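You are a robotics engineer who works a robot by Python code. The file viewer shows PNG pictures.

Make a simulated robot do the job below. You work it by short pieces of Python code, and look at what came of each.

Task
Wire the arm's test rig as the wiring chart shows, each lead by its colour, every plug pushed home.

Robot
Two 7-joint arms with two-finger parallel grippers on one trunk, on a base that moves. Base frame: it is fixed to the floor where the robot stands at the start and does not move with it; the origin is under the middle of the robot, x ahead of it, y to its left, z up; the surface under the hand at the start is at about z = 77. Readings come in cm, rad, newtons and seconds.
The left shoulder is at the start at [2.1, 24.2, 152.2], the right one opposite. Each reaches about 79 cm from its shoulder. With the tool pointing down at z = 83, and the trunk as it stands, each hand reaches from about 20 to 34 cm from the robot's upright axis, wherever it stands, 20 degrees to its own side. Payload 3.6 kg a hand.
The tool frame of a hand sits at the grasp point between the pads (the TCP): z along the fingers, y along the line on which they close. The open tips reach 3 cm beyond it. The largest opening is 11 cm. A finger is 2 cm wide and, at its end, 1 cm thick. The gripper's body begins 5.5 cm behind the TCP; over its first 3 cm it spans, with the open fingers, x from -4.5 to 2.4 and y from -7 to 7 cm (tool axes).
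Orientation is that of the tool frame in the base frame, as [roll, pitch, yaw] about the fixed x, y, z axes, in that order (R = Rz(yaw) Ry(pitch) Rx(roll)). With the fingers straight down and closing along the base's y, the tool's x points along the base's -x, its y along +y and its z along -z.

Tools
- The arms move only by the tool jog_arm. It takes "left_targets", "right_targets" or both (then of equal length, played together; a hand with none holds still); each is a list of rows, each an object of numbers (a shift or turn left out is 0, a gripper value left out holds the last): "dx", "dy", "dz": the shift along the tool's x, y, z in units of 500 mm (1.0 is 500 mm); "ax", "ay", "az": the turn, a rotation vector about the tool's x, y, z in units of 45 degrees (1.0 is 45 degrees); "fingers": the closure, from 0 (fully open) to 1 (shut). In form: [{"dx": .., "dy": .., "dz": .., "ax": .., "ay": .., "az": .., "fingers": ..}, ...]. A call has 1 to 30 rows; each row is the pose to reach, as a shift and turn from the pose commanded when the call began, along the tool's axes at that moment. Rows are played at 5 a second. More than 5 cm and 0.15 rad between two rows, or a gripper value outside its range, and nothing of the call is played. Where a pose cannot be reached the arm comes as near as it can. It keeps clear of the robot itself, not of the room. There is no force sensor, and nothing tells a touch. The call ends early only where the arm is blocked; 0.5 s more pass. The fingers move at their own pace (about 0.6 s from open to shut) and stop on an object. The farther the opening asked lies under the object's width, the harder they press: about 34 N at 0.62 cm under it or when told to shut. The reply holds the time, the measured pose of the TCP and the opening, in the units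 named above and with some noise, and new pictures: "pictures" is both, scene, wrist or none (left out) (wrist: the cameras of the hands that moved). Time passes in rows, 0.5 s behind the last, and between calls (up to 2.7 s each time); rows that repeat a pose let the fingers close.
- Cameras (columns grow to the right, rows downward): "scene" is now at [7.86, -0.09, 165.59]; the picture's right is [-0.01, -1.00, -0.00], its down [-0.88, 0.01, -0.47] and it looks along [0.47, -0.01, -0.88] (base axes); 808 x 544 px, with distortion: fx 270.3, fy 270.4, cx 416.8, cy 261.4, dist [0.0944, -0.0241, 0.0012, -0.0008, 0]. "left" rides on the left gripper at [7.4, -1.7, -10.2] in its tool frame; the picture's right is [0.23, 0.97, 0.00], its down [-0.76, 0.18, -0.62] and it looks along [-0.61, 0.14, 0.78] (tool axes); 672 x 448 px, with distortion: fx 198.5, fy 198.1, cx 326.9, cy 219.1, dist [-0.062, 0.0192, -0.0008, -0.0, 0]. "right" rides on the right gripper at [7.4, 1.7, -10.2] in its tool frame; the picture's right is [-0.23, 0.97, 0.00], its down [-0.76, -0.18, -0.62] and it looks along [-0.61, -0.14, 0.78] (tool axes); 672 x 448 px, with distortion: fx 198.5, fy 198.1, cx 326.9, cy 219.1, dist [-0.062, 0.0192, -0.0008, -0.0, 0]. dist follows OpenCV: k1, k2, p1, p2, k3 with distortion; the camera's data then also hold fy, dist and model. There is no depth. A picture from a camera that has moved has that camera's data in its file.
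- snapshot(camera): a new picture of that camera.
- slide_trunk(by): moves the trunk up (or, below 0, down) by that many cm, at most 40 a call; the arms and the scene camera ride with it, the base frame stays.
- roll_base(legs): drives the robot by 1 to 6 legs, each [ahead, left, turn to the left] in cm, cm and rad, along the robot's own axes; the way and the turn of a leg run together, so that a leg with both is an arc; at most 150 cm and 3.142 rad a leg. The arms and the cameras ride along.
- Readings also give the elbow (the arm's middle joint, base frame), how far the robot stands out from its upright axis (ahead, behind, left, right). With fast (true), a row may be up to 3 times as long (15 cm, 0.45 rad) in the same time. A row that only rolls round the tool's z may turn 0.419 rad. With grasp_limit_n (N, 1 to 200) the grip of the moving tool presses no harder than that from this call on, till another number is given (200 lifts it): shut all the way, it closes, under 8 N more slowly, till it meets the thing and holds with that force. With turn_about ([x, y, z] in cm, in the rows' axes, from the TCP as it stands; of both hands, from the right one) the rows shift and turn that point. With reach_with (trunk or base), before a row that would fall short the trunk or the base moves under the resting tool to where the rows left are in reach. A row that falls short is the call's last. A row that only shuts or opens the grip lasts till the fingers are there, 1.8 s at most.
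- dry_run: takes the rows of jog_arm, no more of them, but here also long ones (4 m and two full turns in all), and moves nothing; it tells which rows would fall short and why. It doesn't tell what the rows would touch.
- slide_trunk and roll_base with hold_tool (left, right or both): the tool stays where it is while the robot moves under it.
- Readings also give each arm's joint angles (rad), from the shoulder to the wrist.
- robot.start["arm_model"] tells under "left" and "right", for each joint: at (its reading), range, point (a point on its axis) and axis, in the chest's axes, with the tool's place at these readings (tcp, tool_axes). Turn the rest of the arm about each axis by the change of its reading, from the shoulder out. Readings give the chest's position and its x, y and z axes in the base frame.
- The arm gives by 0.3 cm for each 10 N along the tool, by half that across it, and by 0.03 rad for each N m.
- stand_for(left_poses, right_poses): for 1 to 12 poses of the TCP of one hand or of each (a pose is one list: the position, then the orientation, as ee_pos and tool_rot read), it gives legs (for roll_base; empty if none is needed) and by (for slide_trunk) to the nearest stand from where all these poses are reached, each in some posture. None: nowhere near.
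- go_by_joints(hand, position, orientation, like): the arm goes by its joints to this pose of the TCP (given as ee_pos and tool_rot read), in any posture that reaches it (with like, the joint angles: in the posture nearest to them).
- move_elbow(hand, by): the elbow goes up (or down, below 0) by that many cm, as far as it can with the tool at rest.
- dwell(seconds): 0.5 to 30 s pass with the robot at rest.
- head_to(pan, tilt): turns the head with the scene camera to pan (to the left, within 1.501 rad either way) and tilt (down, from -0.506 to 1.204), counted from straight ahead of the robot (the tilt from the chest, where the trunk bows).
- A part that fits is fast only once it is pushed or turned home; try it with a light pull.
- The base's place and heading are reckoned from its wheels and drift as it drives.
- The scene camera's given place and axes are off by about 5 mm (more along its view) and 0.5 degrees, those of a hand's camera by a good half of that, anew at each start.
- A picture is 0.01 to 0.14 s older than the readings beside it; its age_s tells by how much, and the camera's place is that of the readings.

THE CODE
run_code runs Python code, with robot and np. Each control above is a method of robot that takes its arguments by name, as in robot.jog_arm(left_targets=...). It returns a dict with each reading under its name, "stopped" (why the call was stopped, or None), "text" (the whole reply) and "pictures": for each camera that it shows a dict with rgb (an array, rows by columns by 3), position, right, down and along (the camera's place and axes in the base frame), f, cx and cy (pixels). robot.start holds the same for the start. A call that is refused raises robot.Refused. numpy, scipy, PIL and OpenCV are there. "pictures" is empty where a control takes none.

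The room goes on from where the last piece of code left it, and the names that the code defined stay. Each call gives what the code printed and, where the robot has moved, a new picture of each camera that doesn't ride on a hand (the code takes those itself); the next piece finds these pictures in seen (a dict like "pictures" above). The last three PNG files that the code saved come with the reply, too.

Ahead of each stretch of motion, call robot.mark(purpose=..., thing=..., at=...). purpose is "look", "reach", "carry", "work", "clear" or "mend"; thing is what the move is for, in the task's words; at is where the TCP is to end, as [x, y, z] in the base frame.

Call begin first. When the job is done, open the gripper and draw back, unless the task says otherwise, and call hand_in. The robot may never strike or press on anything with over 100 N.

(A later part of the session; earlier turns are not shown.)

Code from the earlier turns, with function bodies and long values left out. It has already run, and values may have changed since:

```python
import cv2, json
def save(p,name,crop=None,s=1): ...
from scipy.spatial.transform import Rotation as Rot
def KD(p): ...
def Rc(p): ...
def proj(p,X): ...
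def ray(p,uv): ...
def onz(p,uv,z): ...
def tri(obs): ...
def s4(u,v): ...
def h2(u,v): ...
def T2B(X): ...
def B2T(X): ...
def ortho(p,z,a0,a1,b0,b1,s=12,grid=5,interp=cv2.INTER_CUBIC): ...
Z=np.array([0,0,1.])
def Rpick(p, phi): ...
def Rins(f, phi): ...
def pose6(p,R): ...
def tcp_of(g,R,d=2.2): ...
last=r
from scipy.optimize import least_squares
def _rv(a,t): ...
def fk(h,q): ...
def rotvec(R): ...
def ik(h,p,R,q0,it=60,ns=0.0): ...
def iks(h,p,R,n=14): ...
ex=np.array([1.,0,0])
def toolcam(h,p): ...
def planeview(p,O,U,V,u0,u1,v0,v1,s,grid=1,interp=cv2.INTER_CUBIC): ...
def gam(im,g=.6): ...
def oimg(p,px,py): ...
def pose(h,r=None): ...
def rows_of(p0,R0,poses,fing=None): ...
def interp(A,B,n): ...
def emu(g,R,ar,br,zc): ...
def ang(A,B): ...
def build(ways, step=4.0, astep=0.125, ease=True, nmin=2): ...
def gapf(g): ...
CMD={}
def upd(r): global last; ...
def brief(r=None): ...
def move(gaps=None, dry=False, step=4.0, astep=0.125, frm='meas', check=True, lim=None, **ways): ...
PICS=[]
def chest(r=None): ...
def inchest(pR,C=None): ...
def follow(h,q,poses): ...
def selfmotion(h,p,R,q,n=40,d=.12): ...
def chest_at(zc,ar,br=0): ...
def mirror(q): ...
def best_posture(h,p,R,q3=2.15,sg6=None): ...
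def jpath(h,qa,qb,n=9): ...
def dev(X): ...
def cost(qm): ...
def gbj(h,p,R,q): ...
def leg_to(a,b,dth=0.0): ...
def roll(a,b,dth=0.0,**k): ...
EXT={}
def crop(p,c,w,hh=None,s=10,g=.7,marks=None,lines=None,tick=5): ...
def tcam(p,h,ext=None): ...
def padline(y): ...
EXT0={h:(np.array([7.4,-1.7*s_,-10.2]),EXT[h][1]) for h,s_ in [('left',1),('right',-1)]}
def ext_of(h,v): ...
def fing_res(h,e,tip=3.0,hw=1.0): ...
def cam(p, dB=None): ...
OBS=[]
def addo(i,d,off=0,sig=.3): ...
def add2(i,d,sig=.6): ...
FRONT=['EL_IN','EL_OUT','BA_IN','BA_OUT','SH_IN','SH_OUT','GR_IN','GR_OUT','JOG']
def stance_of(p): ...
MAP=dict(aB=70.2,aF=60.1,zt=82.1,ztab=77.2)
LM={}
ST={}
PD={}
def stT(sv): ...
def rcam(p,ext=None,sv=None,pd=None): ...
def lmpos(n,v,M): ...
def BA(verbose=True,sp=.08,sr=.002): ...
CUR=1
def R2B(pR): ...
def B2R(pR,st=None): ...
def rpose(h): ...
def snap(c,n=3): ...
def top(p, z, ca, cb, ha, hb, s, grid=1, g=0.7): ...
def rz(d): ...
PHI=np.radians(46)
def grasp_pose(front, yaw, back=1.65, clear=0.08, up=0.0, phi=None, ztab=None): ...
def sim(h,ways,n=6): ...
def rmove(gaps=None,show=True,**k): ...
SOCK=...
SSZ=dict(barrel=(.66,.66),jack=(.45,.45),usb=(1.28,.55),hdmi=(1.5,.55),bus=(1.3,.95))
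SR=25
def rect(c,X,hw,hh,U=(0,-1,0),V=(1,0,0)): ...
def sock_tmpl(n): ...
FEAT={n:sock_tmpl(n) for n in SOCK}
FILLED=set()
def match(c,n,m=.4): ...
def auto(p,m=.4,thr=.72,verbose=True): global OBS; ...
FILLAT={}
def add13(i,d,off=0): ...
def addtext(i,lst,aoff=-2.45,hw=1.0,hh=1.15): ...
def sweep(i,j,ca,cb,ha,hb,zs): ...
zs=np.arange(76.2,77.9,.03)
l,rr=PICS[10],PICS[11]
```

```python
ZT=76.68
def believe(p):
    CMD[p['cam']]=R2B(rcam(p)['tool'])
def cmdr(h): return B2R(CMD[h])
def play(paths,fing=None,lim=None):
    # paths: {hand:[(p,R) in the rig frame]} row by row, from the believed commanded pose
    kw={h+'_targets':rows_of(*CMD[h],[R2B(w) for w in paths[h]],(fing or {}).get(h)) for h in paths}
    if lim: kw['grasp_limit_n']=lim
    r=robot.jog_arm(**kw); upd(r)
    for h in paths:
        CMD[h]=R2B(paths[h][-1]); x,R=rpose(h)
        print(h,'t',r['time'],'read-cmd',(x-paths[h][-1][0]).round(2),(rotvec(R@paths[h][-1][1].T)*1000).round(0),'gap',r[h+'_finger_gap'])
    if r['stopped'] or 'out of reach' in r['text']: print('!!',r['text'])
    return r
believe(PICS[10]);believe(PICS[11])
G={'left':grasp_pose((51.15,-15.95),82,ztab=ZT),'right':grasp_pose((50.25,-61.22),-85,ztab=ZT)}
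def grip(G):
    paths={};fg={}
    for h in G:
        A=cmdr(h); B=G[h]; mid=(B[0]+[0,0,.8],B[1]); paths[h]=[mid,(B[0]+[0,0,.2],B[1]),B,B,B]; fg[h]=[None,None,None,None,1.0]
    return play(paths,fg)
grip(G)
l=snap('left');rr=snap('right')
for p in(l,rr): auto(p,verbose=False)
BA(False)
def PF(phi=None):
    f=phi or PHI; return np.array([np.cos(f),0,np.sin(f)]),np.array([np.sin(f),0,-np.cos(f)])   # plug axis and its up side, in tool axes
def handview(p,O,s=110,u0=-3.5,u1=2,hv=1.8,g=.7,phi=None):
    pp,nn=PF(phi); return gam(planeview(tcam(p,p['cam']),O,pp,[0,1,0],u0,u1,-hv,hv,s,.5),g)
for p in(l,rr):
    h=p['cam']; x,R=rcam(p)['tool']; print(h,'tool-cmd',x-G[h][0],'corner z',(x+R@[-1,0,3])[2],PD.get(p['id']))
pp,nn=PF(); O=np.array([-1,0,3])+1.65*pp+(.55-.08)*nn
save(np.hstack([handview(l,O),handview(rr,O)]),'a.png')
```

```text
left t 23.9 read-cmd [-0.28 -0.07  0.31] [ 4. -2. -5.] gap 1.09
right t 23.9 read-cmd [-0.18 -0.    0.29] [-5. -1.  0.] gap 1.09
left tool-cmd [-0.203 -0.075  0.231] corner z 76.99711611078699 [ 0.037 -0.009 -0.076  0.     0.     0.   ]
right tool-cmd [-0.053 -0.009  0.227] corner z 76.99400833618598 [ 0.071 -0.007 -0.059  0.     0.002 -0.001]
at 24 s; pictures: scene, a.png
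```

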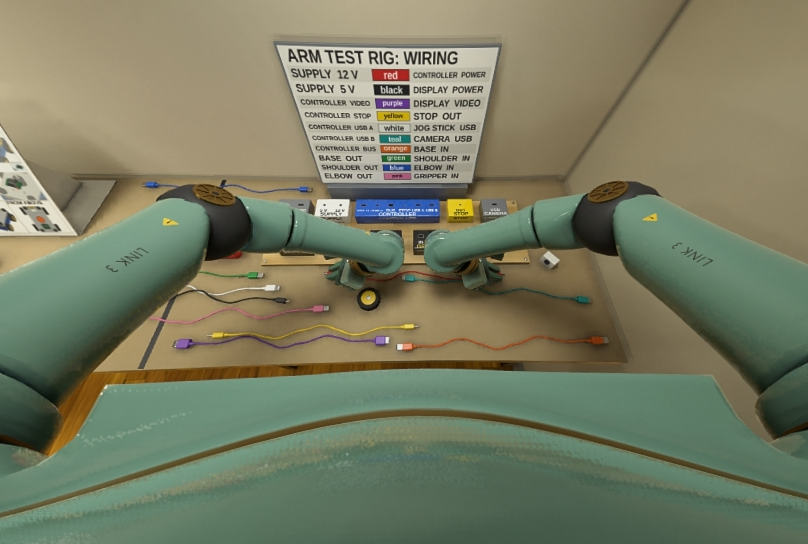

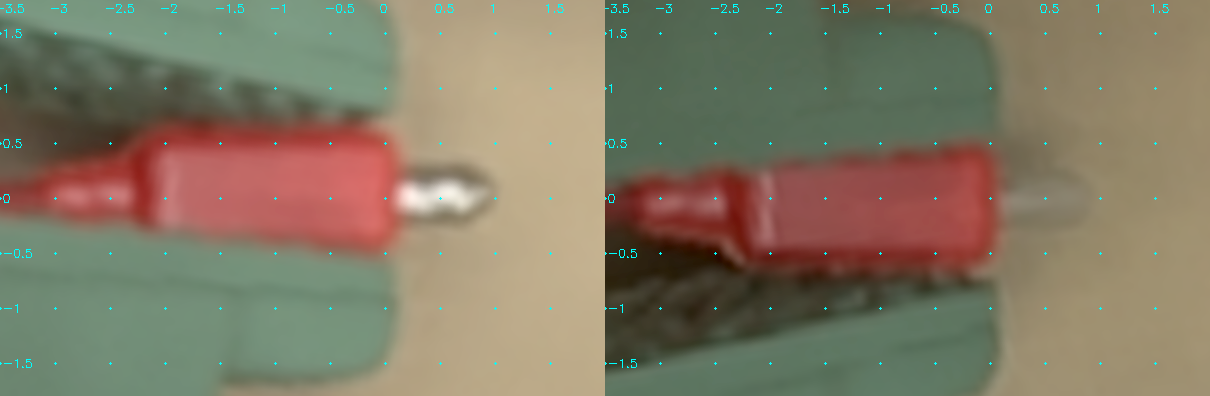

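```python
HO={'left':O+.05*pp,'right':O.copy()}   # front-face centre of the held plug, tool axes
def ins_pose(h,F,yaw=0,phi=None):
    R=Rins(rz(yaw)@ex,phi or PHI); return np.array(F,float)-R@HO[h],R
def Fof(h,w): return w[0]+w[1]@HO[h]
def mixpose(h,A,B,t,F):
    R=A[1]@Rot.from_rotvec(rotvec(A[1].T@B[1])*t).as_matrix(); return np.array(F,float)-R@HO[h],R
def up(w,dz,da=0,db=0): return w[0]+[da,db,dz],w[1]
zt=MAP['zt']
EL=ins_pose('left',LM['V12']+[0,0,4.0],0); ER=ins_pose('right',[68,-34,zt+7],35)
gl,gr=cmdr('left'),cmdr('right')
WL=[up(gl,5,0,-.7),mixpose('left',gl,EL,.55,[57,-17.5,90]),mixpose('left',gl,EL,.95,[66.5,-18,90]),EL]
WR=[up(gr,5,0,.7),mixpose('right',gr,ER,.45,[56,-53,92]),mixpose('right',gr,ER,.85,[64,-42,92.5]),ER]
rmove(left=WL,right=WR,frm='cmd',dry=True)
print(sim('right',[R2B(w) for w in WR+[ins_pose('right',LM['CPOW'],15)]]))
k=tri([(rcam(PICS[5]),h2(201,165)),(rcam(PICS[11]),((1090+.5)/1.3-.5-672,(263+.5)/1.3-.5))]); print('knob',k)
```

```text
left q [ 1.16  0.62 -1.68  1.48  0.6  -1.    1.71] margin 0.4 elbow b -13.0 4.0 z 113.0
right q [ 1.12  0.23 -1.53  1.32  0.78 -0.87  1.02] margin 0.39 elbow b -75.0 -64.0 z 112.0
DRY 23 every row is in reach
('q', array([ 0.99, -0.25, -1.48,  0.6 ,  0.46, -0.81,  1.34]), 'margin', np.float64(0.15), 'elbow b', np.float64(-75.0), np.float64(-52.0), 'z', np.float64(110.0))
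knob (array([ 59.945, -59.356,  83.652]), [0.04, 0.04])
at 24 s; pictures: scene
```

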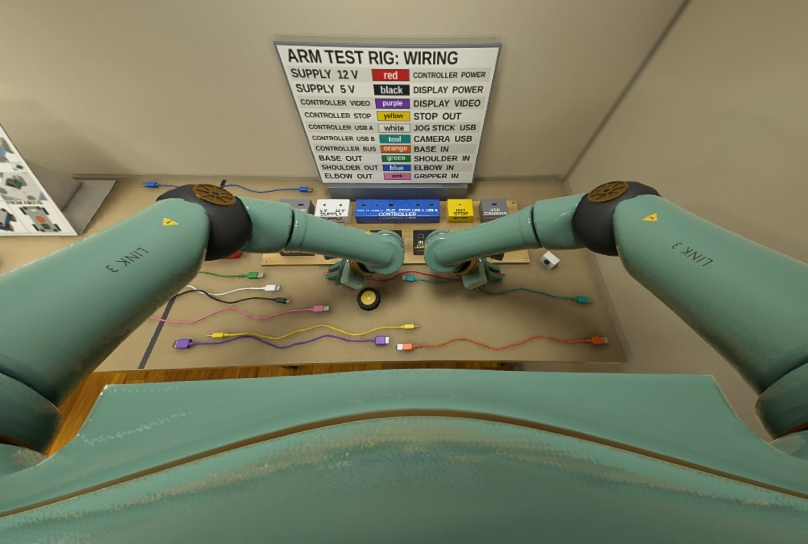

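```python
WL=[up(gl,5,0,-.7),mixpose('left',gl,EL,.55,[56,-17.5,93]),mixpose('left',gl,EL,.95,[66.5,-18,93]),EL]
WR=[up(gr,5,0,.7),mixpose('right',gr,ER,.45,[55,-53,93.5]),mixpose('right',gr,ER,.85,[64,-43,94]),ER]
robot.mark(purpose='carry',thing='red lead',at=R2B(ins_pose('left',LM['V12']))[0].tolist())
rmove(left=WL,right=WR,frm='cmd')
def look(hs=('left','right'),m=.4,verbose=False):
    ps=[snap(h) for h in hs]
    for p in ps: auto(p,m=m,verbose=verbose)
    BA(False)
    for p in ps:
        auto(p,m=.2,verbose=False)
    BA(False)
    for p in ps:
        h=p['cam']; x,R=rcam(p)['tool']; c=cmdr(h); print(p['id'],h,'n',sum(o[0]==p['id'] for o in OBS),'seen-cmd',(x-c[0]).round(2),(rotvec(R@c[1].T)*1000).round(0),'PD',PD.get(p['id'],np.zeros(6))[:3].round(2))
    return ps
l,rr=look()
save(l['rgb'][::-1,::-1],'a.png',None,2);save(rr['rgb'][::-1,::-1],'b.png',None,2)
```

```text
left t 29.7 err [-0.12 -0.04 -0.04] [-0. -0. -3.] gap 1.08 q [ 1.18  0.63 -1.71  1.5   0.6  -1.    1.73]
right t 29.7 err [ 0.15 -0.12 -0.16] [-0. -0. -6.] gap 1.09 q [ 1.11  0.24 -1.52  1.32  0.78 -0.88  1.03]
14 left n 16 seen-cmd [-0.19  0.06 -0.05] [-0.  1. -3.] PD [-0.07  0.1  -0.01]
15 right n 29 seen-cmd [ 0.09 -0.23 -0.24] [ 1.  2. -6.] PD [-0.06 -0.11 -0.08]
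at 30 s; pictures: scene, a.png, b.png
```

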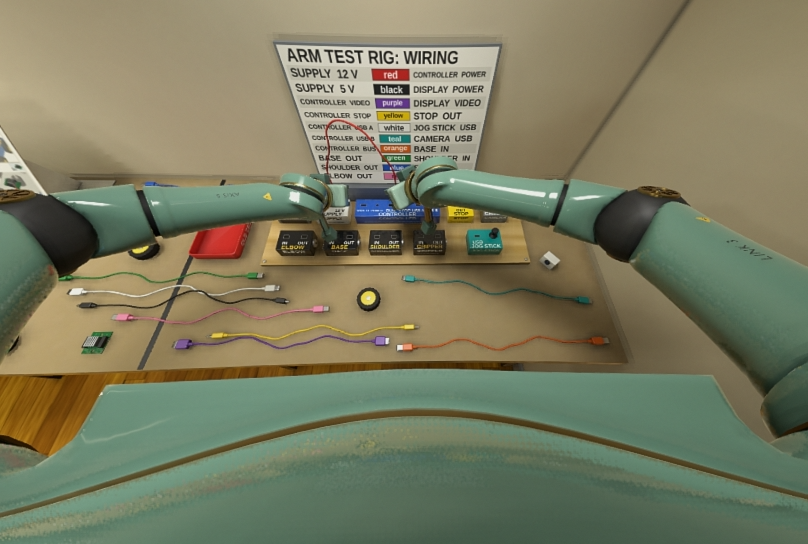

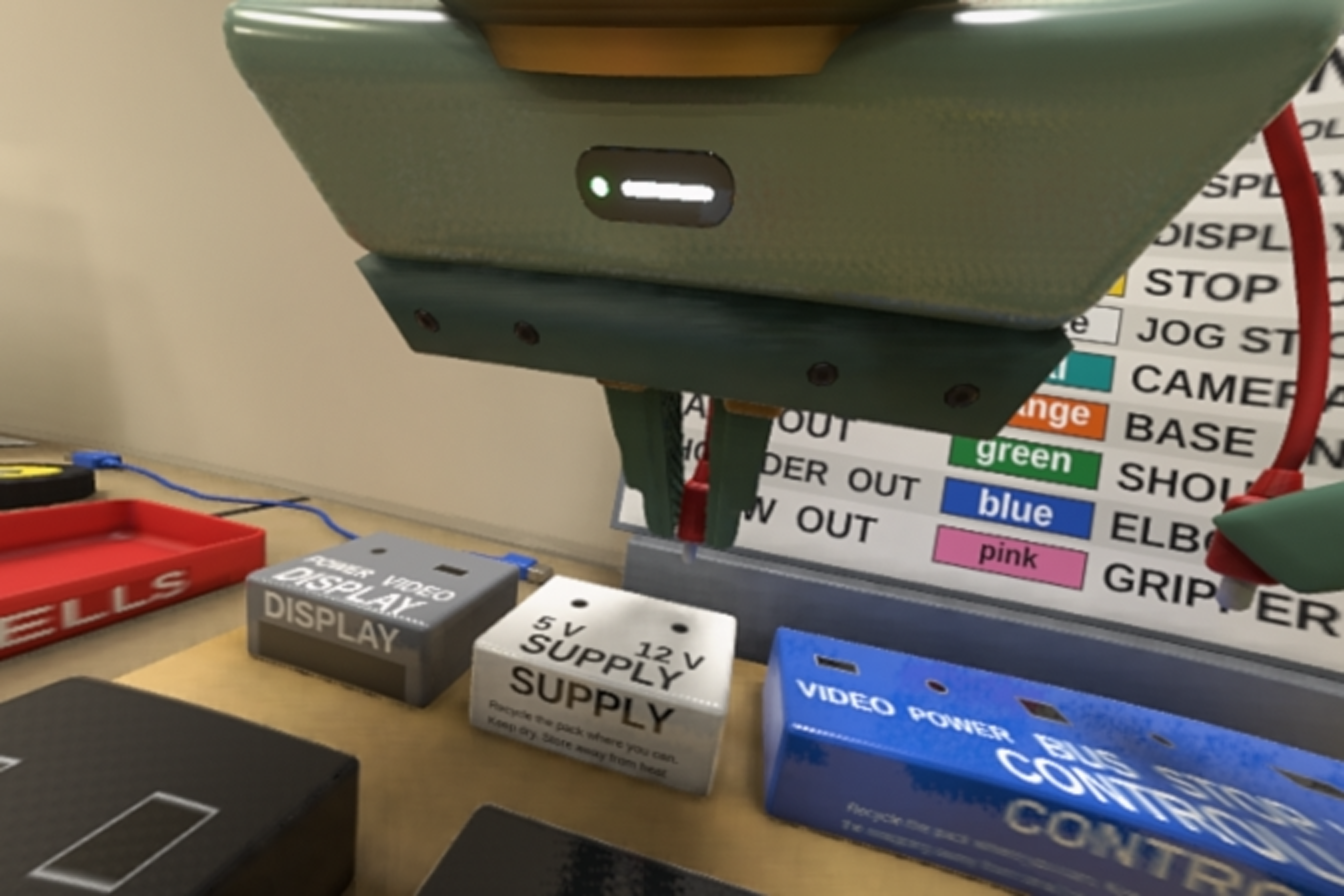

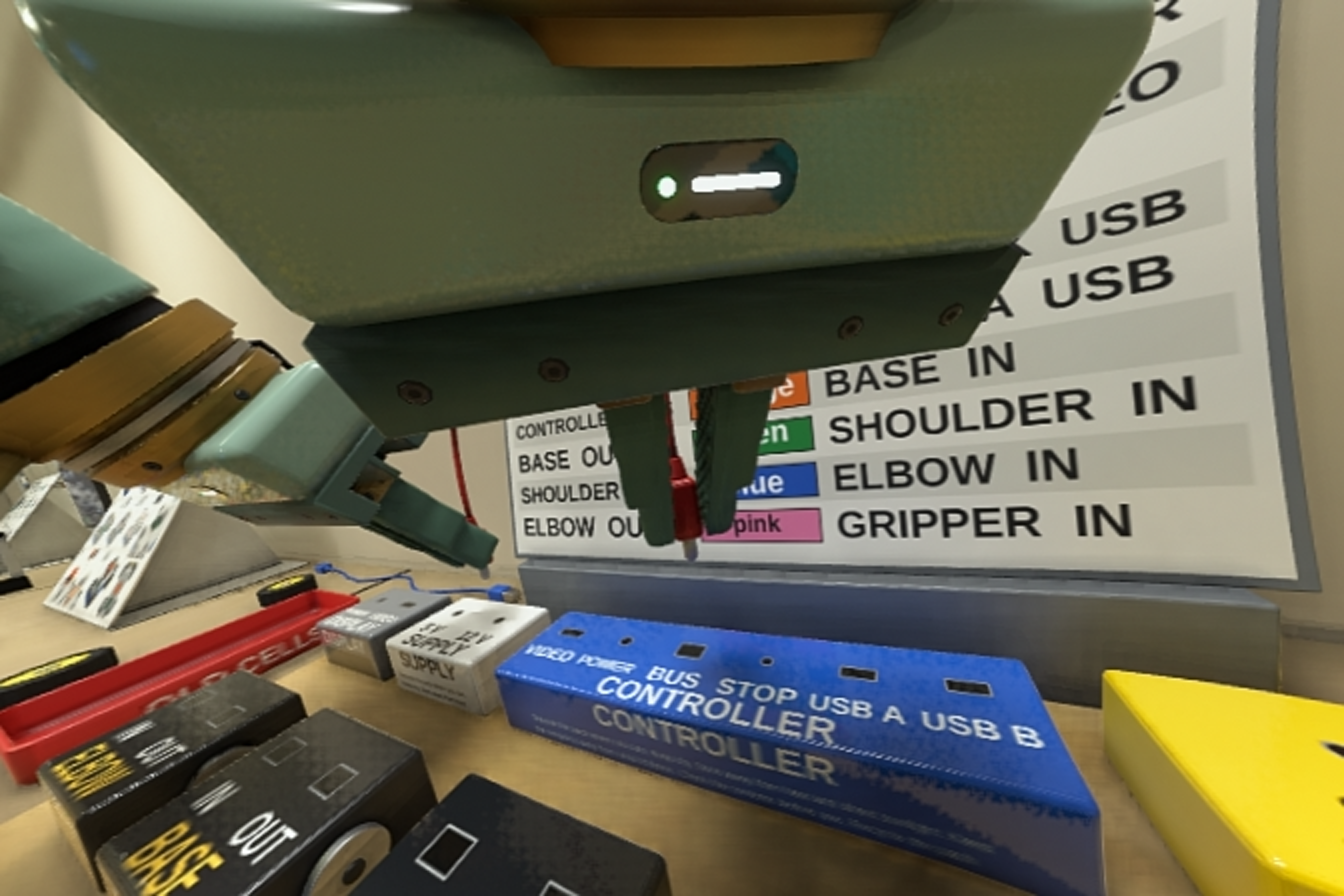

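```python
PLUG=dict(barrel=dict(w=1.1,t=1.1,L=2.25,sw=.53,st=.53,sl=.93,round=True),jack=dict(w=1.0,t=1.0,L=2.2,sw=.35,st=.35,sl=1.4,round=True),
 usb=dict(w=1.6,t=.8,L=2.2,sw=1.2,st=.45,sl=1.2),hdmi=dict(w=2.0,t=1.0,L=2.2,sw=1.4,st=.45,sl=.9),bus=dict(w=1.5,t=1.2,L=2.2,sw=1.17,st=.8,sl=1.2))
HK={'left':'barrel','right':'barrel'}; HT={'left':0.0,'right':0.0}  # kind, and tilt (rad) added to PHI
def plug_axes(h):
    p_,n_=PF(PHI+HT[h]); return p_,n_,np.array([0,1.,0])
def plug_lines(h,tool):
    m=PLUG[HK[h]]; x,R=tool; p_,n_,y_=plug_axes(h); out=[]
    W=lambda s,n,y: x+R@(HO[h]+s*p_+n*n_+y*y_)
    def ring(s,w,t,rd=False):
        if rd: return np.array([W(s,np.cos(a)*t/2,np.sin(a)*w/2) for a in np.linspace(0,2*np.pi,17)])
        return np.array([W(s,a*t/2,b*w/2) for a,b in[(1,1),(1,-1),(-1,-1),(-1,1),(1,1)]])
    A,B=ring(0,m['w'],m['t']),ring(-m['L'],m['w'],m['t']); out+=[A,B]+[np.array([A[i],B[i]]) for i in range(4)]
    C,D=ring(0,m['sw'],m['st'],m.get('round')),ring(m['sl'],m['sw'],m['st'],m.get('round')); out+=[D]
    if m.get('round'): out+=[np.array([W(-m['L']-2,0,0),W(-m['L'],0,0)])]
    else: out+=[np.array([C[i],D[i]]) for i in range(4)]+[np.array([W(-m['L']-2,0,0),W(-m['L'],0,0)])]
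    return out
def sock_lines(n):
    w,h_=SSZ[SOCK[n]]
    if SOCK[n] in('barrel','jack'): return [LM[n]+np.array([[np.cos(a)*w/2,np.sin(a)*w/2,0] for a in np.linspace(0,2*np.pi,17)])]
    return [LM[n]+np.array([[a*h_/2,b*w/2,0] for a,b in[(1,1),(1,-1),(-1,-1),(-1,1),(1,1)]])]
def vview(c,X,lines=(),s=80,hw=1.8,v0=-2,v1=3.2,g=.65,tick=True):
    # upright view at point X, on the plane square to the line of sight; returns picture and its axes
    d=X-c['position']; d/=np.linalg.norm(d); U=np.cross(d,Z);U/=np.linalg.norm(U);V=np.cross(U,d)
    im=gam(planeview(c,X,U,V,-hw,hw,v0,v1,s,0),g).copy()
    for L,col in lines:
        for P_ in L:
            v=P_-c['position']; q=c['position']+v*(((X-c['position'])@d)/(v@d))[:,None]-X
            cv2.polylines(im,[((np.c_[(q@U+hw)*s,(v1-q@V)*s]-.5)*16).round().astype(np.int32)],False,col,1,cv2.LINE_AA,4)
    return im,U,V
def inhand(h,pown,pother,n=None,s=80,**k):
    tool=rcam(pown)['tool']; F=Fof(h,tool); ims=[]
    L=[(plug_lines(h,tool),(0,255,0))]+([(sock_lines(n),(0,255,255))] if n else [])
    for p in (pown,pother):
        if p is None: continue
        c=rcam(p); ims+=[vview(c,F,(),s,**k)[0],vview(c,F,L,s,**k)[0]]
    return np.hstack(ims)
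save(np.vstack([inhand('left',l,rr,s=100),inhand('right',rr,l,s=100)]),'a.png')
```

```text
at 30 s; pictures: a.png
```

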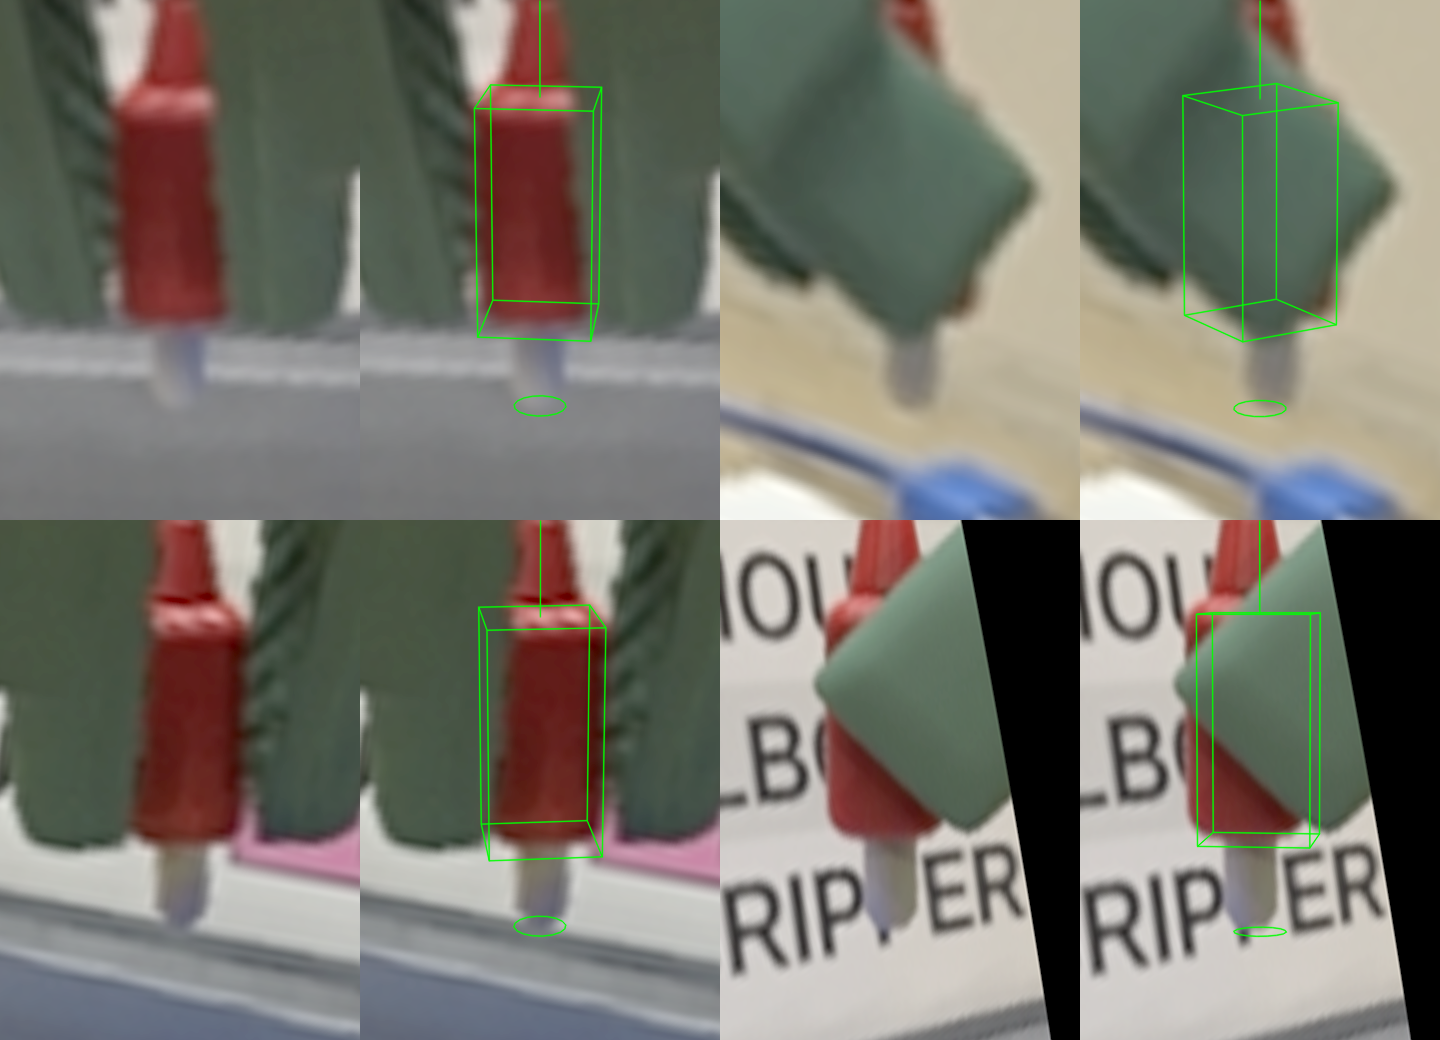

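```python
def fix(h,pown,pother,u1,u2,ds=0.0):
    tool=rcam(pown)['tool']; F=Fof(h,tool); p_,n_,y_=plug_axes(h); A=[]
    for p in(pown,pother):
        d=F-rcam(p)['position']; U=np.cross(d,Z);U/=np.linalg.norm(U); A.append([U@(tool[1]@y_),U@(tool[1]@n_)])
    dy,dn=np.linalg.solve(A,[u1,u2]); HO[h]=HO[h]+dy*y_+dn*n_+ds*p_; print(h,'dy %.3f dn %.3f'%(dy,dn),'y',round(HO[h][1],3),'n over corner',round((HO[h]-[-1,0,3])@n_,3),'s',round((HO[h]-[-1,0,3])@p_,3))
fix('left',l,rr,-.02,.12,-.03); fix('right',rr,l,.03,-.10,-.03)
believe(l);believe(rr)
def ins_pose(h,F,yaw=0,phi=None):
    R=Rins(rz(yaw)@ex,(phi or PHI)+HT[h]); return np.array(F,float)-R@HO[h],R
YAW={'left':0,'right':35}
def over(h,n,gap,da=0,db=0): return ins_pose(h,LM[n]+[da,db,PLUG[HK[h]]['sl']+gap],YAW[h])
print(MAP)
play({'left':[over('left','V12',g) for g in(2.0,1.0,.45,.3)]})
l,rr=look()
save(inhand('left',l,rr,'V12',s=120,hw=1.6,v0=-2.2,v1=1.2),'a.png')
```

```text
left dy 0.038 dn -0.166 y 0.038 n over corner 0.304 s 1.67
right dy -0.041 dn -0.105 y -0.041 n over corner 0.365 s 1.62
{'aB': np.float64(70.20002025631295), 'aF': np.float64(59.76713639396324), 'zt': np.float64(81.53363227881229), 'ztab': np.float64(76.86249913723579)}
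left t 31.0 read-cmd [ 0.1  -0.1   0.14] [-0. -0. -2.] gap 1.08
16 left n 17 seen-cmd [ 0.03 -0.01  0.05] [-0.  1. -3.] PD [-0.07  0.09 -0.09]
17 right n 28 seen-cmd [0.02 0.08 0.12] [-1. -0. -0.] PD [-0.12 -0.13 -0.09]
at 31 s; pictures: scene, a.png
```

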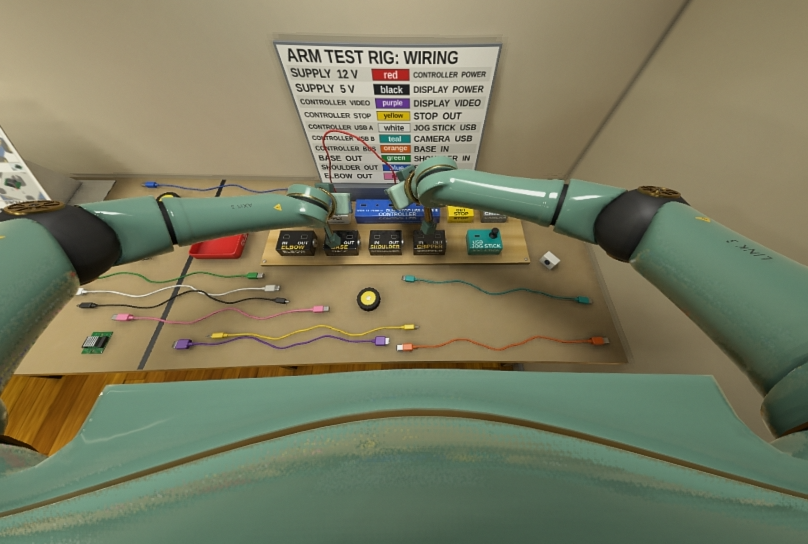

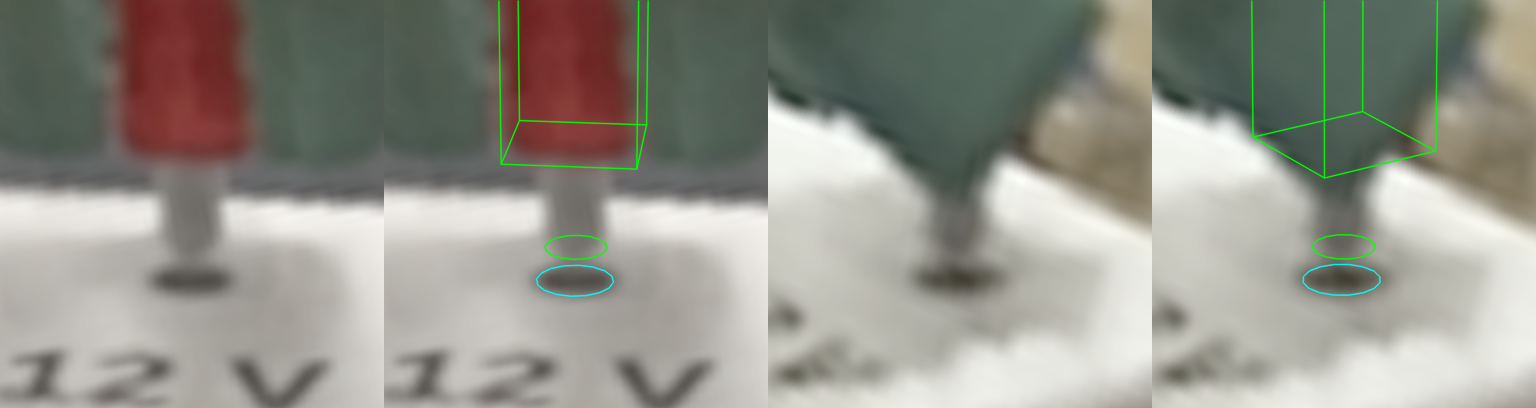

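```python
believe(l);believe(rr)
def seat(h,n,ov,da=0,db=0):
    f=rz(YAW[h])@ex; return ins_pose(h,LM[n]+[da,db,-ov]+.33*max(ov,0)*f,YAW[h])
def push(h,n,ov=.3,da=0,db=0):
    sl=PLUG[HK[h]]['sl']
    return play({h:[seat(h,n,o,da,db) for o in(-sl-.12,-sl+.1,-sl*.6,-sl*.3,0,ov*.6,ov)]})
def reg(p,m=.4):
    # register one picture against the fixed map
    for mm in(m,.2):
        auto(p,m=mm,verbose=False); ob=[o for o in OBS if o[0]==p['id']]
        if len(ob)<3: print('few landmarks',p['id'],len(ob))
        if not ob: PD[p['id']]=np.zeros(6); return
        X=np.array([LM[o[1]] for o in ob]);uv=np.array([o[2] for o in ob]);sg=np.array([o[3] for o in ob])[:,None]
        o=least_squares(lambda v:np.r_[((proj(rcam(p,pd=v),X)-uv)/sg).ravel(),v/np.array([.1]*3+[.002]*3)],PD.get(p['id'],np.zeros(6)),loss='soft_l1',f_scale=2.,x_scale=[.1]*3+[.002]*3)
        PD[p['id']]=o.x; p['rms']=float(np.sqrt(((proj(rcam(p),X)-uv)**2).mean()))
def look(hs=('left','right'),m=.4):
    ps=[snap(h) for h in hs]
    for p in ps:
        reg(p,m); h=p['cam']; x,R=rcam(p)['tool']; c=cmdr(h); print(p['id'],h,'n',sum(o[0]==p['id'] for o in OBS),'rms %.2f'%p.get('rms',0),'seen-cmd',(x-c[0]).round(2),(rotvec(R@c[1].T)*1000).round(0),'PD',PD[p['id']][:3].round(2))
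    return ps
def filled(n): FILLED.add(n); FILLAT[n]=len(PICS)-1
robot.mark(purpose='work',thing='red lead, plug into SUPPLY 12 V',at=R2B(seat('left','V12',0))[0].tolist())
push('left','V12'); filled('V12')
l,rr=look(); print('F-socket',Fof('left',rcam(l)['tool'])-LM['V12'])
save(inhand('left',l,rr,'V12',s=120,hw=1.6,v0=-1.2,v1=2.8),'a.png')
```

```text
left t 32.7 read-cmd [-0.05 -0.12  0.4 ] [-0. -9.  6.] gap 1.08
18 left n 17 rms 0.16 seen-cmd [-0.11 -0.03  0.32] [-0. -7.  8.] PD [-0.06  0.09 -0.08]
19 right n 21 rms 0.13 seen-cmd [-0.11 -0.01  0.06] [-0. -1. -0.] PD [-0.01 -0.17 -0.11]
F-socket [ 0.01  -0.013  0.033]
at 33 s; pictures: scene, a.png
```

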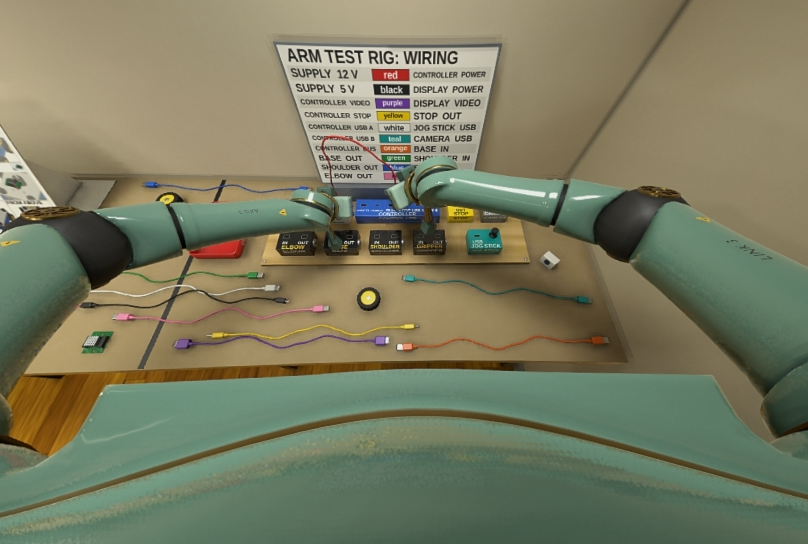

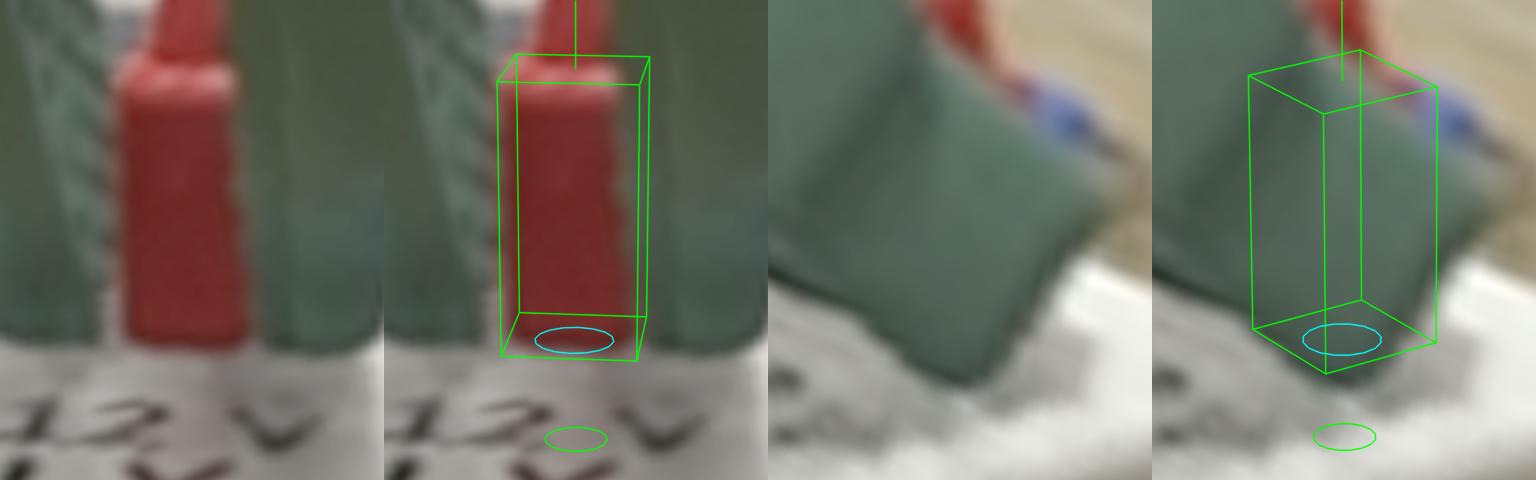

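```python
play({'left':[seat('left','V12',0),seat('left','V12',-.13)]})
l,=look(['left']); print('F-socket',Fof('left',rcam(l)['tool'])-LM['V12'])
def cmpview(ps,n,s=120,**k):
    return np.hstack([vview(rcam(p),LM[n],(),s,**{**dict(hw=1.6,v0=-1,v1=2.8),**k})[0] for p in ps])
save(cmpview([PICS[16],PICS[18],l],'V12'),'a.png')
```

```text
left t 33.7 read-cmd [ 0.07 -0.11 -0.01] [-1.  1.  4.] gap 1.08
20 left n 17 rms 0.16 seen-cmd [ 0.02 -0.03 -0.1 ] [-1.  1.  7.] PD [-0.05  0.08 -0.09]
F-socket [ 0.012 -0.014  0.031]
at 34 s; pictures: scene, a.png
```

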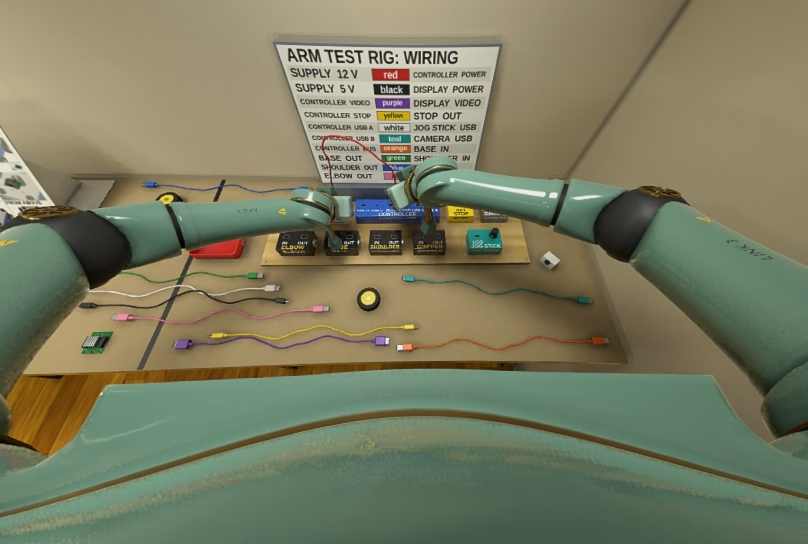

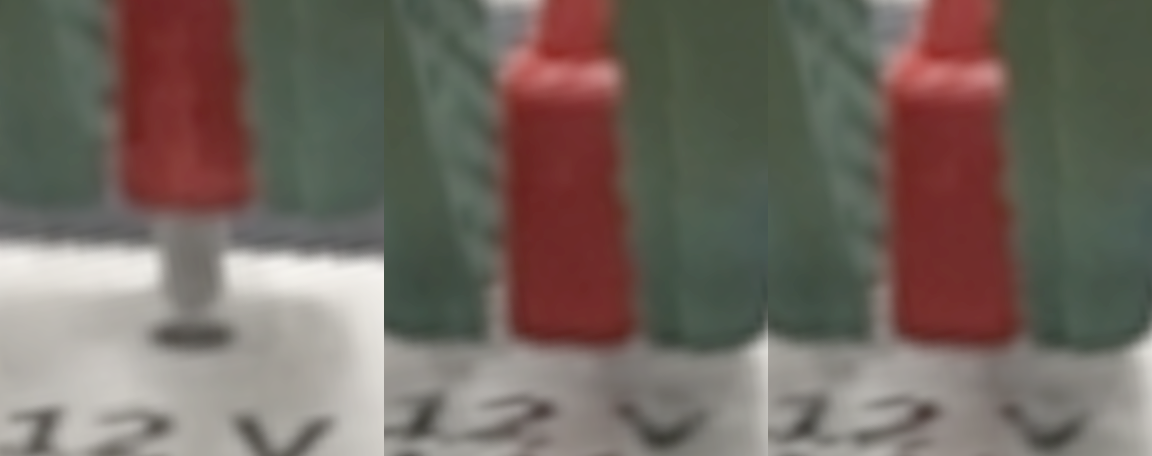

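```python
def release(h,n,ways,gap=None,back=3.5):
    w=PLUG[HK[h]]['w']; gap=gap or w+.9; S0=seat(h,n,-.03)
    play({h:[S0,S0]},{h:[None,gapf(gap)]})
    d=S0[1][:,2]
    rmove(**{h:[(S0[0]-d*back,S0[1])]+ways},frm='cmd')
def newstance(m=1.0,hs=('left','right')):
    global CUR
    old=CUR; CUR=max(ST)+1; ST[CUR]=ST[old].copy(); ps=[snap(h) for h in hs]
    for mm in(m,.35):
        for p in ps: auto(p,m=mm,verbose=False)
        obs=[[o for o in OBS if o[0]==p['id']] for p in ps]
        def res(v): return np.concatenate([(proj(rcam(p,sv=v),[LM[o[1]] for o in ob])-np.array([o[2] for o in ob])).ravel() for p,ob in zip(ps,obs) if ob]+[(v-ST[old])/[1,1,.01]])
        ST[CUR]=least_squares(res,ST[CUR],loss='soft_l1',x_scale=[1,1,.01]).x
    for p in ps:
        reg(p,.3); believe(p); print(p['id'],p['cam'],'n',sum(o[0]==p['id'] for o in OBS),'rms %.2f'%p.get('rms',0),'PD',PD[p['id']][:3].round(2))
    print('stance',CUR,ST[CUR],'robot',robot_at()); return ps
def robot_at():
    x,y,th=last['robot x, y, heading']; p,R=B2R((np.array([x,y,0.]),Rot.from_euler('z',th).as_matrix())); return np.array([p[0],p[1],np.degrees(np.arctan2(R[1,0],R[0,0]))]).round(2)
def rollto(a,b,deg=0.0,**k):
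    a0,b0,d0=robot_at(); th=np.radians(d0); t=np.radians(deg)-th
    if abs(t)<.012: t=0.0
    D=np.array([[np.cos(th),np.sin(th)],[-np.sin(th),np.cos(th)]])@[a-a0,b-b0]
    V=np.eye(2) if abs(t)<1e-4 else np.array([[np.sin(t),-(1-np.cos(t))],[1-np.cos(t),np.sin(t)]])/t
    v=np.linalg.solve(V,D); r=robot.roll_base(legs=[[float(v[0]),float(v[1]),float(t)]],**k); upd(r)
    print('roll t',r['time'],r['stopped'],robot_at())
    for h in CMD: CMD[h]=pose(h)
    if r['stopped']: print(r['text']); raise RuntimeError('roll stopped')
zt=MAP['zt']
wl=ins_pose('left',[66,-17,zt+7],-35)
robot.mark(purpose='clear',thing='red lead',at=R2B(wl)[0].tolist())
release('left','V12',[wl])
robot.mark(purpose='carry',thing='red lead',at=R2B(seat('right','CPOW',0))[0].tolist())
a0,b0,_=robot_at(); rollto(a0+2.2,b0+5.7)
l,rr=newstance()
save(np.hstack([l['rgb'][::-1,::-1],rr['rgb'][::-1,::-1]]),'a.png',None,1.3)
```

```text
left t 34.6 read-cmd [0.   0.02 0.08] [-1. -6.  6.] gap 1.99
left t 36.5 err [ 0.01 -0.2   0.09] [ 1. -4.  2.] gap 1.99 q [ 1.47  0.85 -2.07  1.63  0.72 -0.3   0.99]
roll t 38.0 None [ 11.61 -33.01   0.09]
21 left n 28 rms 0.19 PD [-0.07  0.06 -0.07]
22 right n 16 rms 0.14 PD [-0.   -0.22 -0.06]
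stance 2 [-0.907 -0.419  0.006] robot [ 11.62 -32.82   0.05]
at 38 s; pictures: scene, a.png
```

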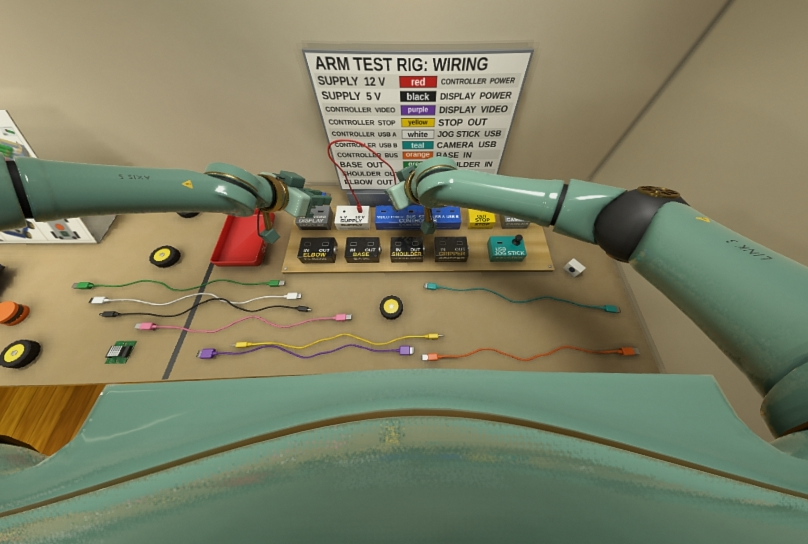

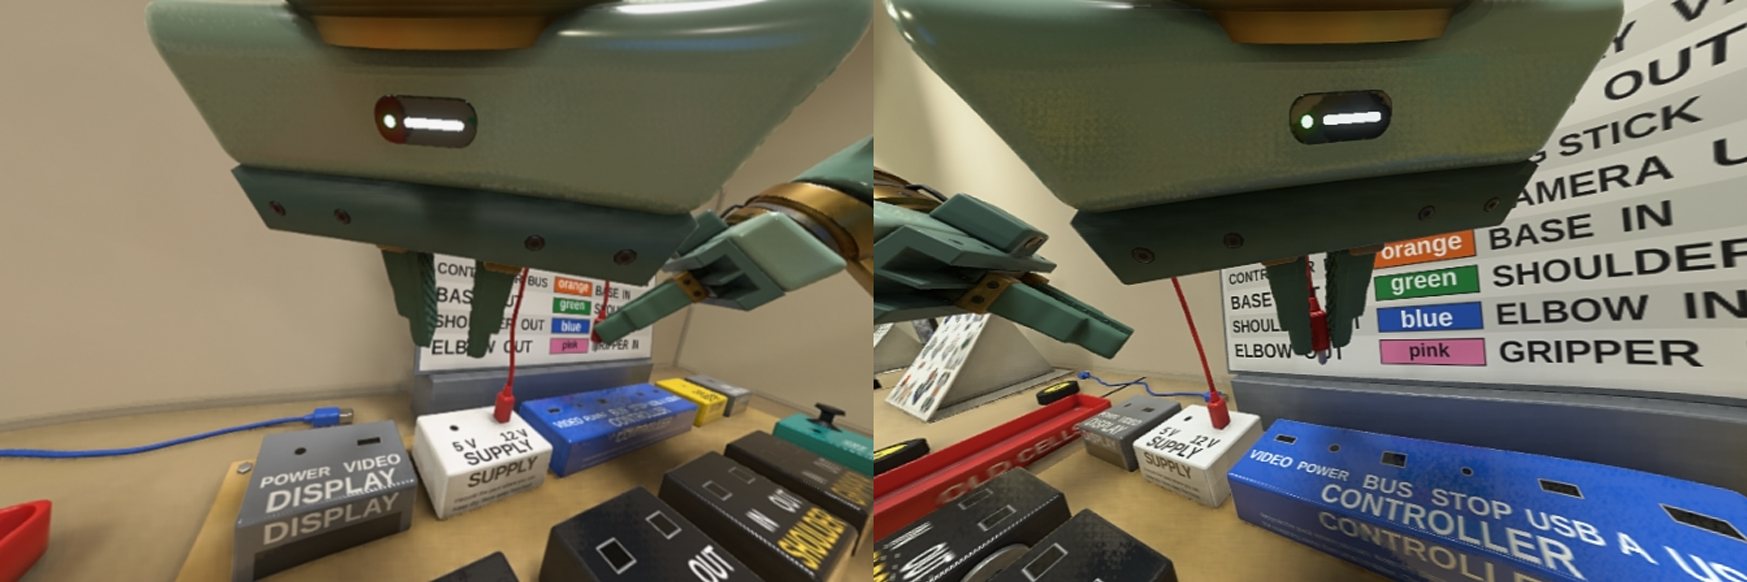

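```python
def approach(h,n,via=(),g=.3):
    rmove(**{h:list(via)+[over(h,n,1.6),over(h,n,g)]},frm='cmd',step=2.5)
def check(h,n,name='a.png',**k):
    ps=look(); po,pt=(ps if h=='left' else ps[::-1]); 
    tool=rcam(po)['tool']; print('tip-socket',(Fof(h,tool)+PLUG[HK[h]]['sl']*tool[1]@plug_axes(h)[0]-LM[n]).round(3))
    save(inhand(h,po,pt,n,**{**dict(s=120,hw=1.6,v0=-2.4,v1=1.2),**k}),name); believe(po); return po,pt
approach('right','CPOW'); po,pt=check('right','CPOW')
```

```text
right t 39.2 err [0.09 0.04 0.09] [-2.  1.  2.] gap 1.09 q [ 1.03  0.17 -1.54  1.14  0.69 -0.71  0.96]
23 left n 25 rms 0.18 seen-cmd [ 0.02  0.06 -0.03] [-1. -0.  0.] PD [-0.07  0.07 -0.07]
24 right n 16 rms 0.19 seen-cmd [0.14 0.02 0.01] [1. 0. 4.] PD [ 0.05 -0.02 -0.08]
tip-socket [0.133 0.036 0.31 ]
at 39 s; pictures: scene, a.png
```

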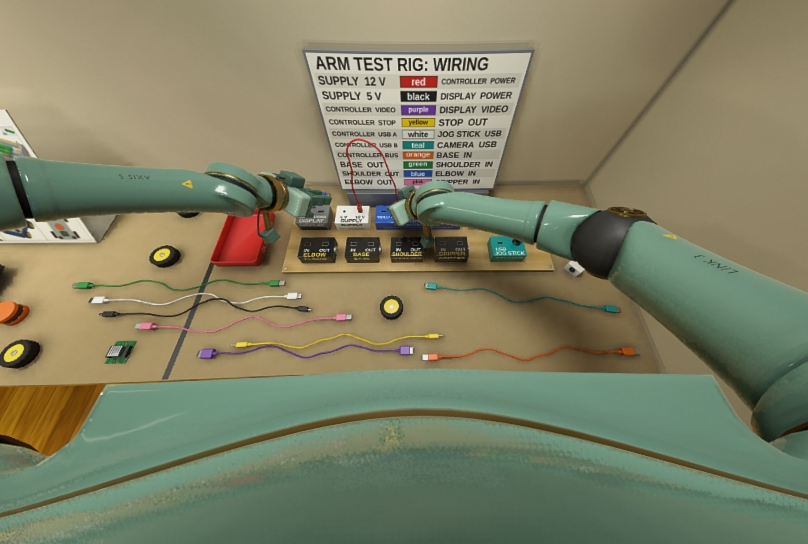

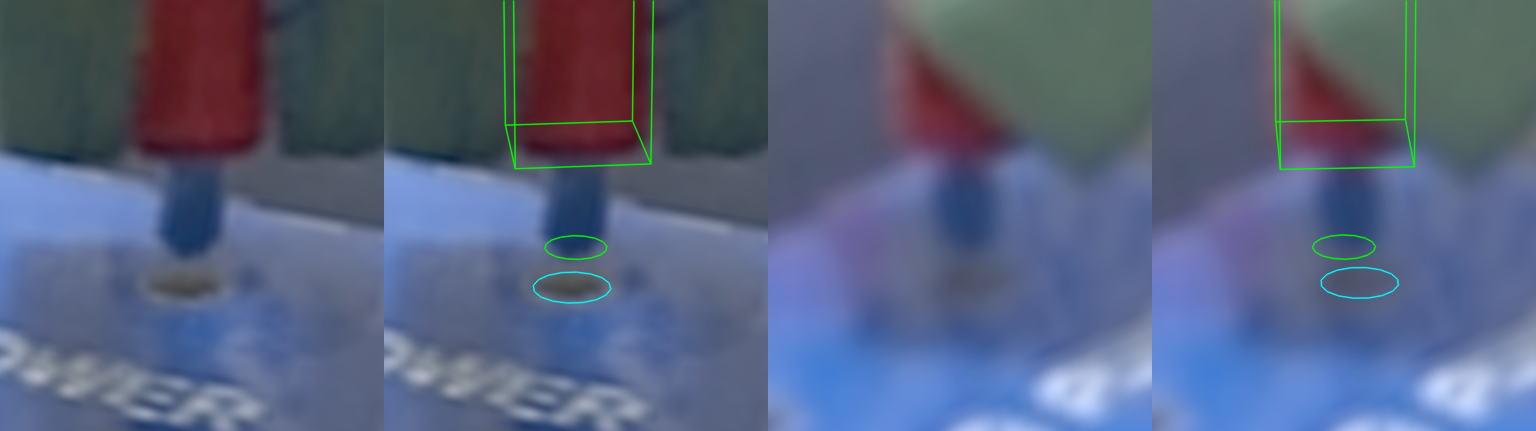

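```python
fix('right',po,pt,.01,.05)
def plugin(h,n,what,ov=.3,pull=.13,tol=.1):
    robot.mark(purpose='work',thing=what,at=R2B(seat(h,n,0))[0].tolist())
    p0=[p for p in PICS if p['cam']==h][-1]
    push(h,n,ov); filled(n)
    p1,=look([h]); d1=Fof(h,rcam(p1)['tool'])-LM[n]; print('PUSH F-socket',d1.round(3)); ps=[p0,p1]; ok=False
    if d1[2]<tol:
        play({h:[seat(h,n,0),seat(h,n,-pull-max(d1[2]-.03,0))]})
        p2,=look([h]); d2=Fof(h,rcam(p2)['tool'])-LM[n]; print('PULL F-socket',d2.round(3),'rise %.3f'%(d2[2]-d1[2])); ps.append(p2); ok=d2[2]-d1[2]<.03
    save(cmpview(ps,n,s=100),'a.png'); return ok
print(plugin('right','CPOW','red lead, plug into CONTROLLER POWER'))
```

```text
right dy -0.005 dn 0.050 y -0.046 n over corner 0.415 s 1.62
right t 40.7 read-cmd [-0.06 -0.01  0.48] [ 3. -2. -3.] gap 1.09
25 right n 12 rms 0.20 seen-cmd [-0.09 -0.06  0.34] [ 5. -4. -4.] PD [-0.04 -0.05 -0.14]
PUSH F-socket [0.002 0.004 0.058]
right t 41.4 read-cmd [0.04 0.05 0.01] [ 0.  0. -2.] gap 1.09
26 right n 13 rms 0.21 seen-cmd [-0.01 -0.   -0.13] [ 2. -1. -4.] PD [-0.05 -0.06 -0.14]
PULL F-socket [-0.002 -0.003  0.034] rise -0.025
True
at 41 s; pictures: scene, a.png
```

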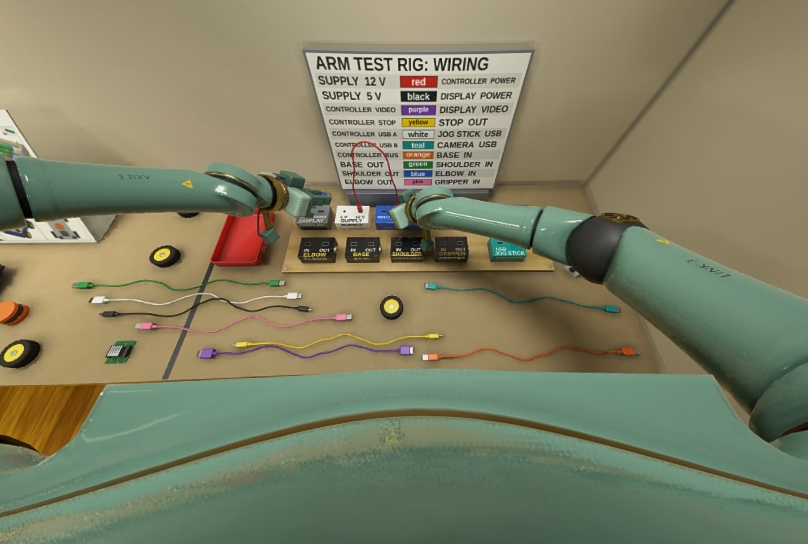

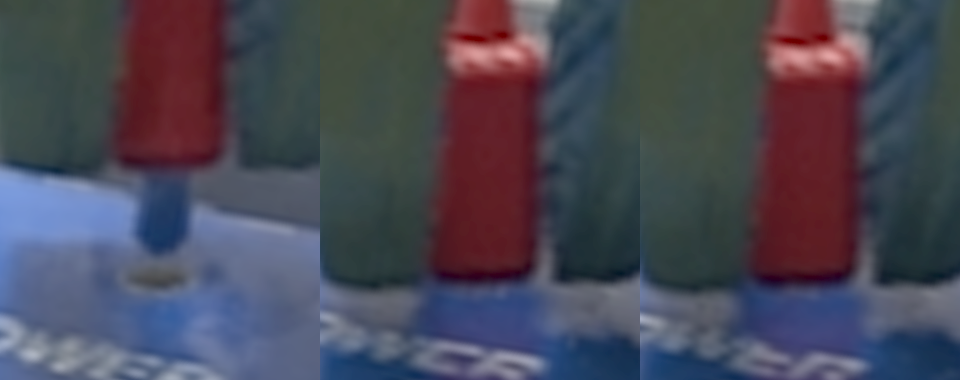

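```python
for i,uvs in [(6,[(175,262),(88,383),(35,155)]),(2,[(158,478),(5,410)]),(3,[(1155,460),(1330,412)])]:
    print(i,onz(rcam(PICS[i]),[h2(*u) for u in uvs],4).round(0).tolist())
zp=77.35
def tv(i,a,b): 
    im=top(PICS[i],zp,a,b,2.5,3.5,50); cv2.putText(im,str(i),(300,240),0,.6,(255,255,255),1); return im
save(np.vstack([np.hstack([tv(0,36.3,5.5),tv(5,37,-37.5),tv(0,34.5,12.5),tv(5,34,-31),tv(2,44,36)]),np.hstack([tv(6,44,-6),tv(2,47.3,40),tv(6,47.3,-3),tv(5,49.3,-37),tv(7,44,-79.5)]),np.hstack([tv(5,32.5,-36.5),tv(7,34.3,-80),tv(2,41,27.5),tv(10,41.7,-15.5),tv(6,50.7,1.5)])]),'a.png')
```

```text
6 [[-48.0, 25.0, 4.0], [-57.0, -5.0, 4.0], [-73.0, 44.0, 4.0]]
2 [[-47.0, 26.0, 4.0], [-70.0, 43.0, 4.0]]
3 [[-57.0, -5.0, 4.0], [-86.0, -6.0, 4.0]]
at 41 s; pictures: a.png
```

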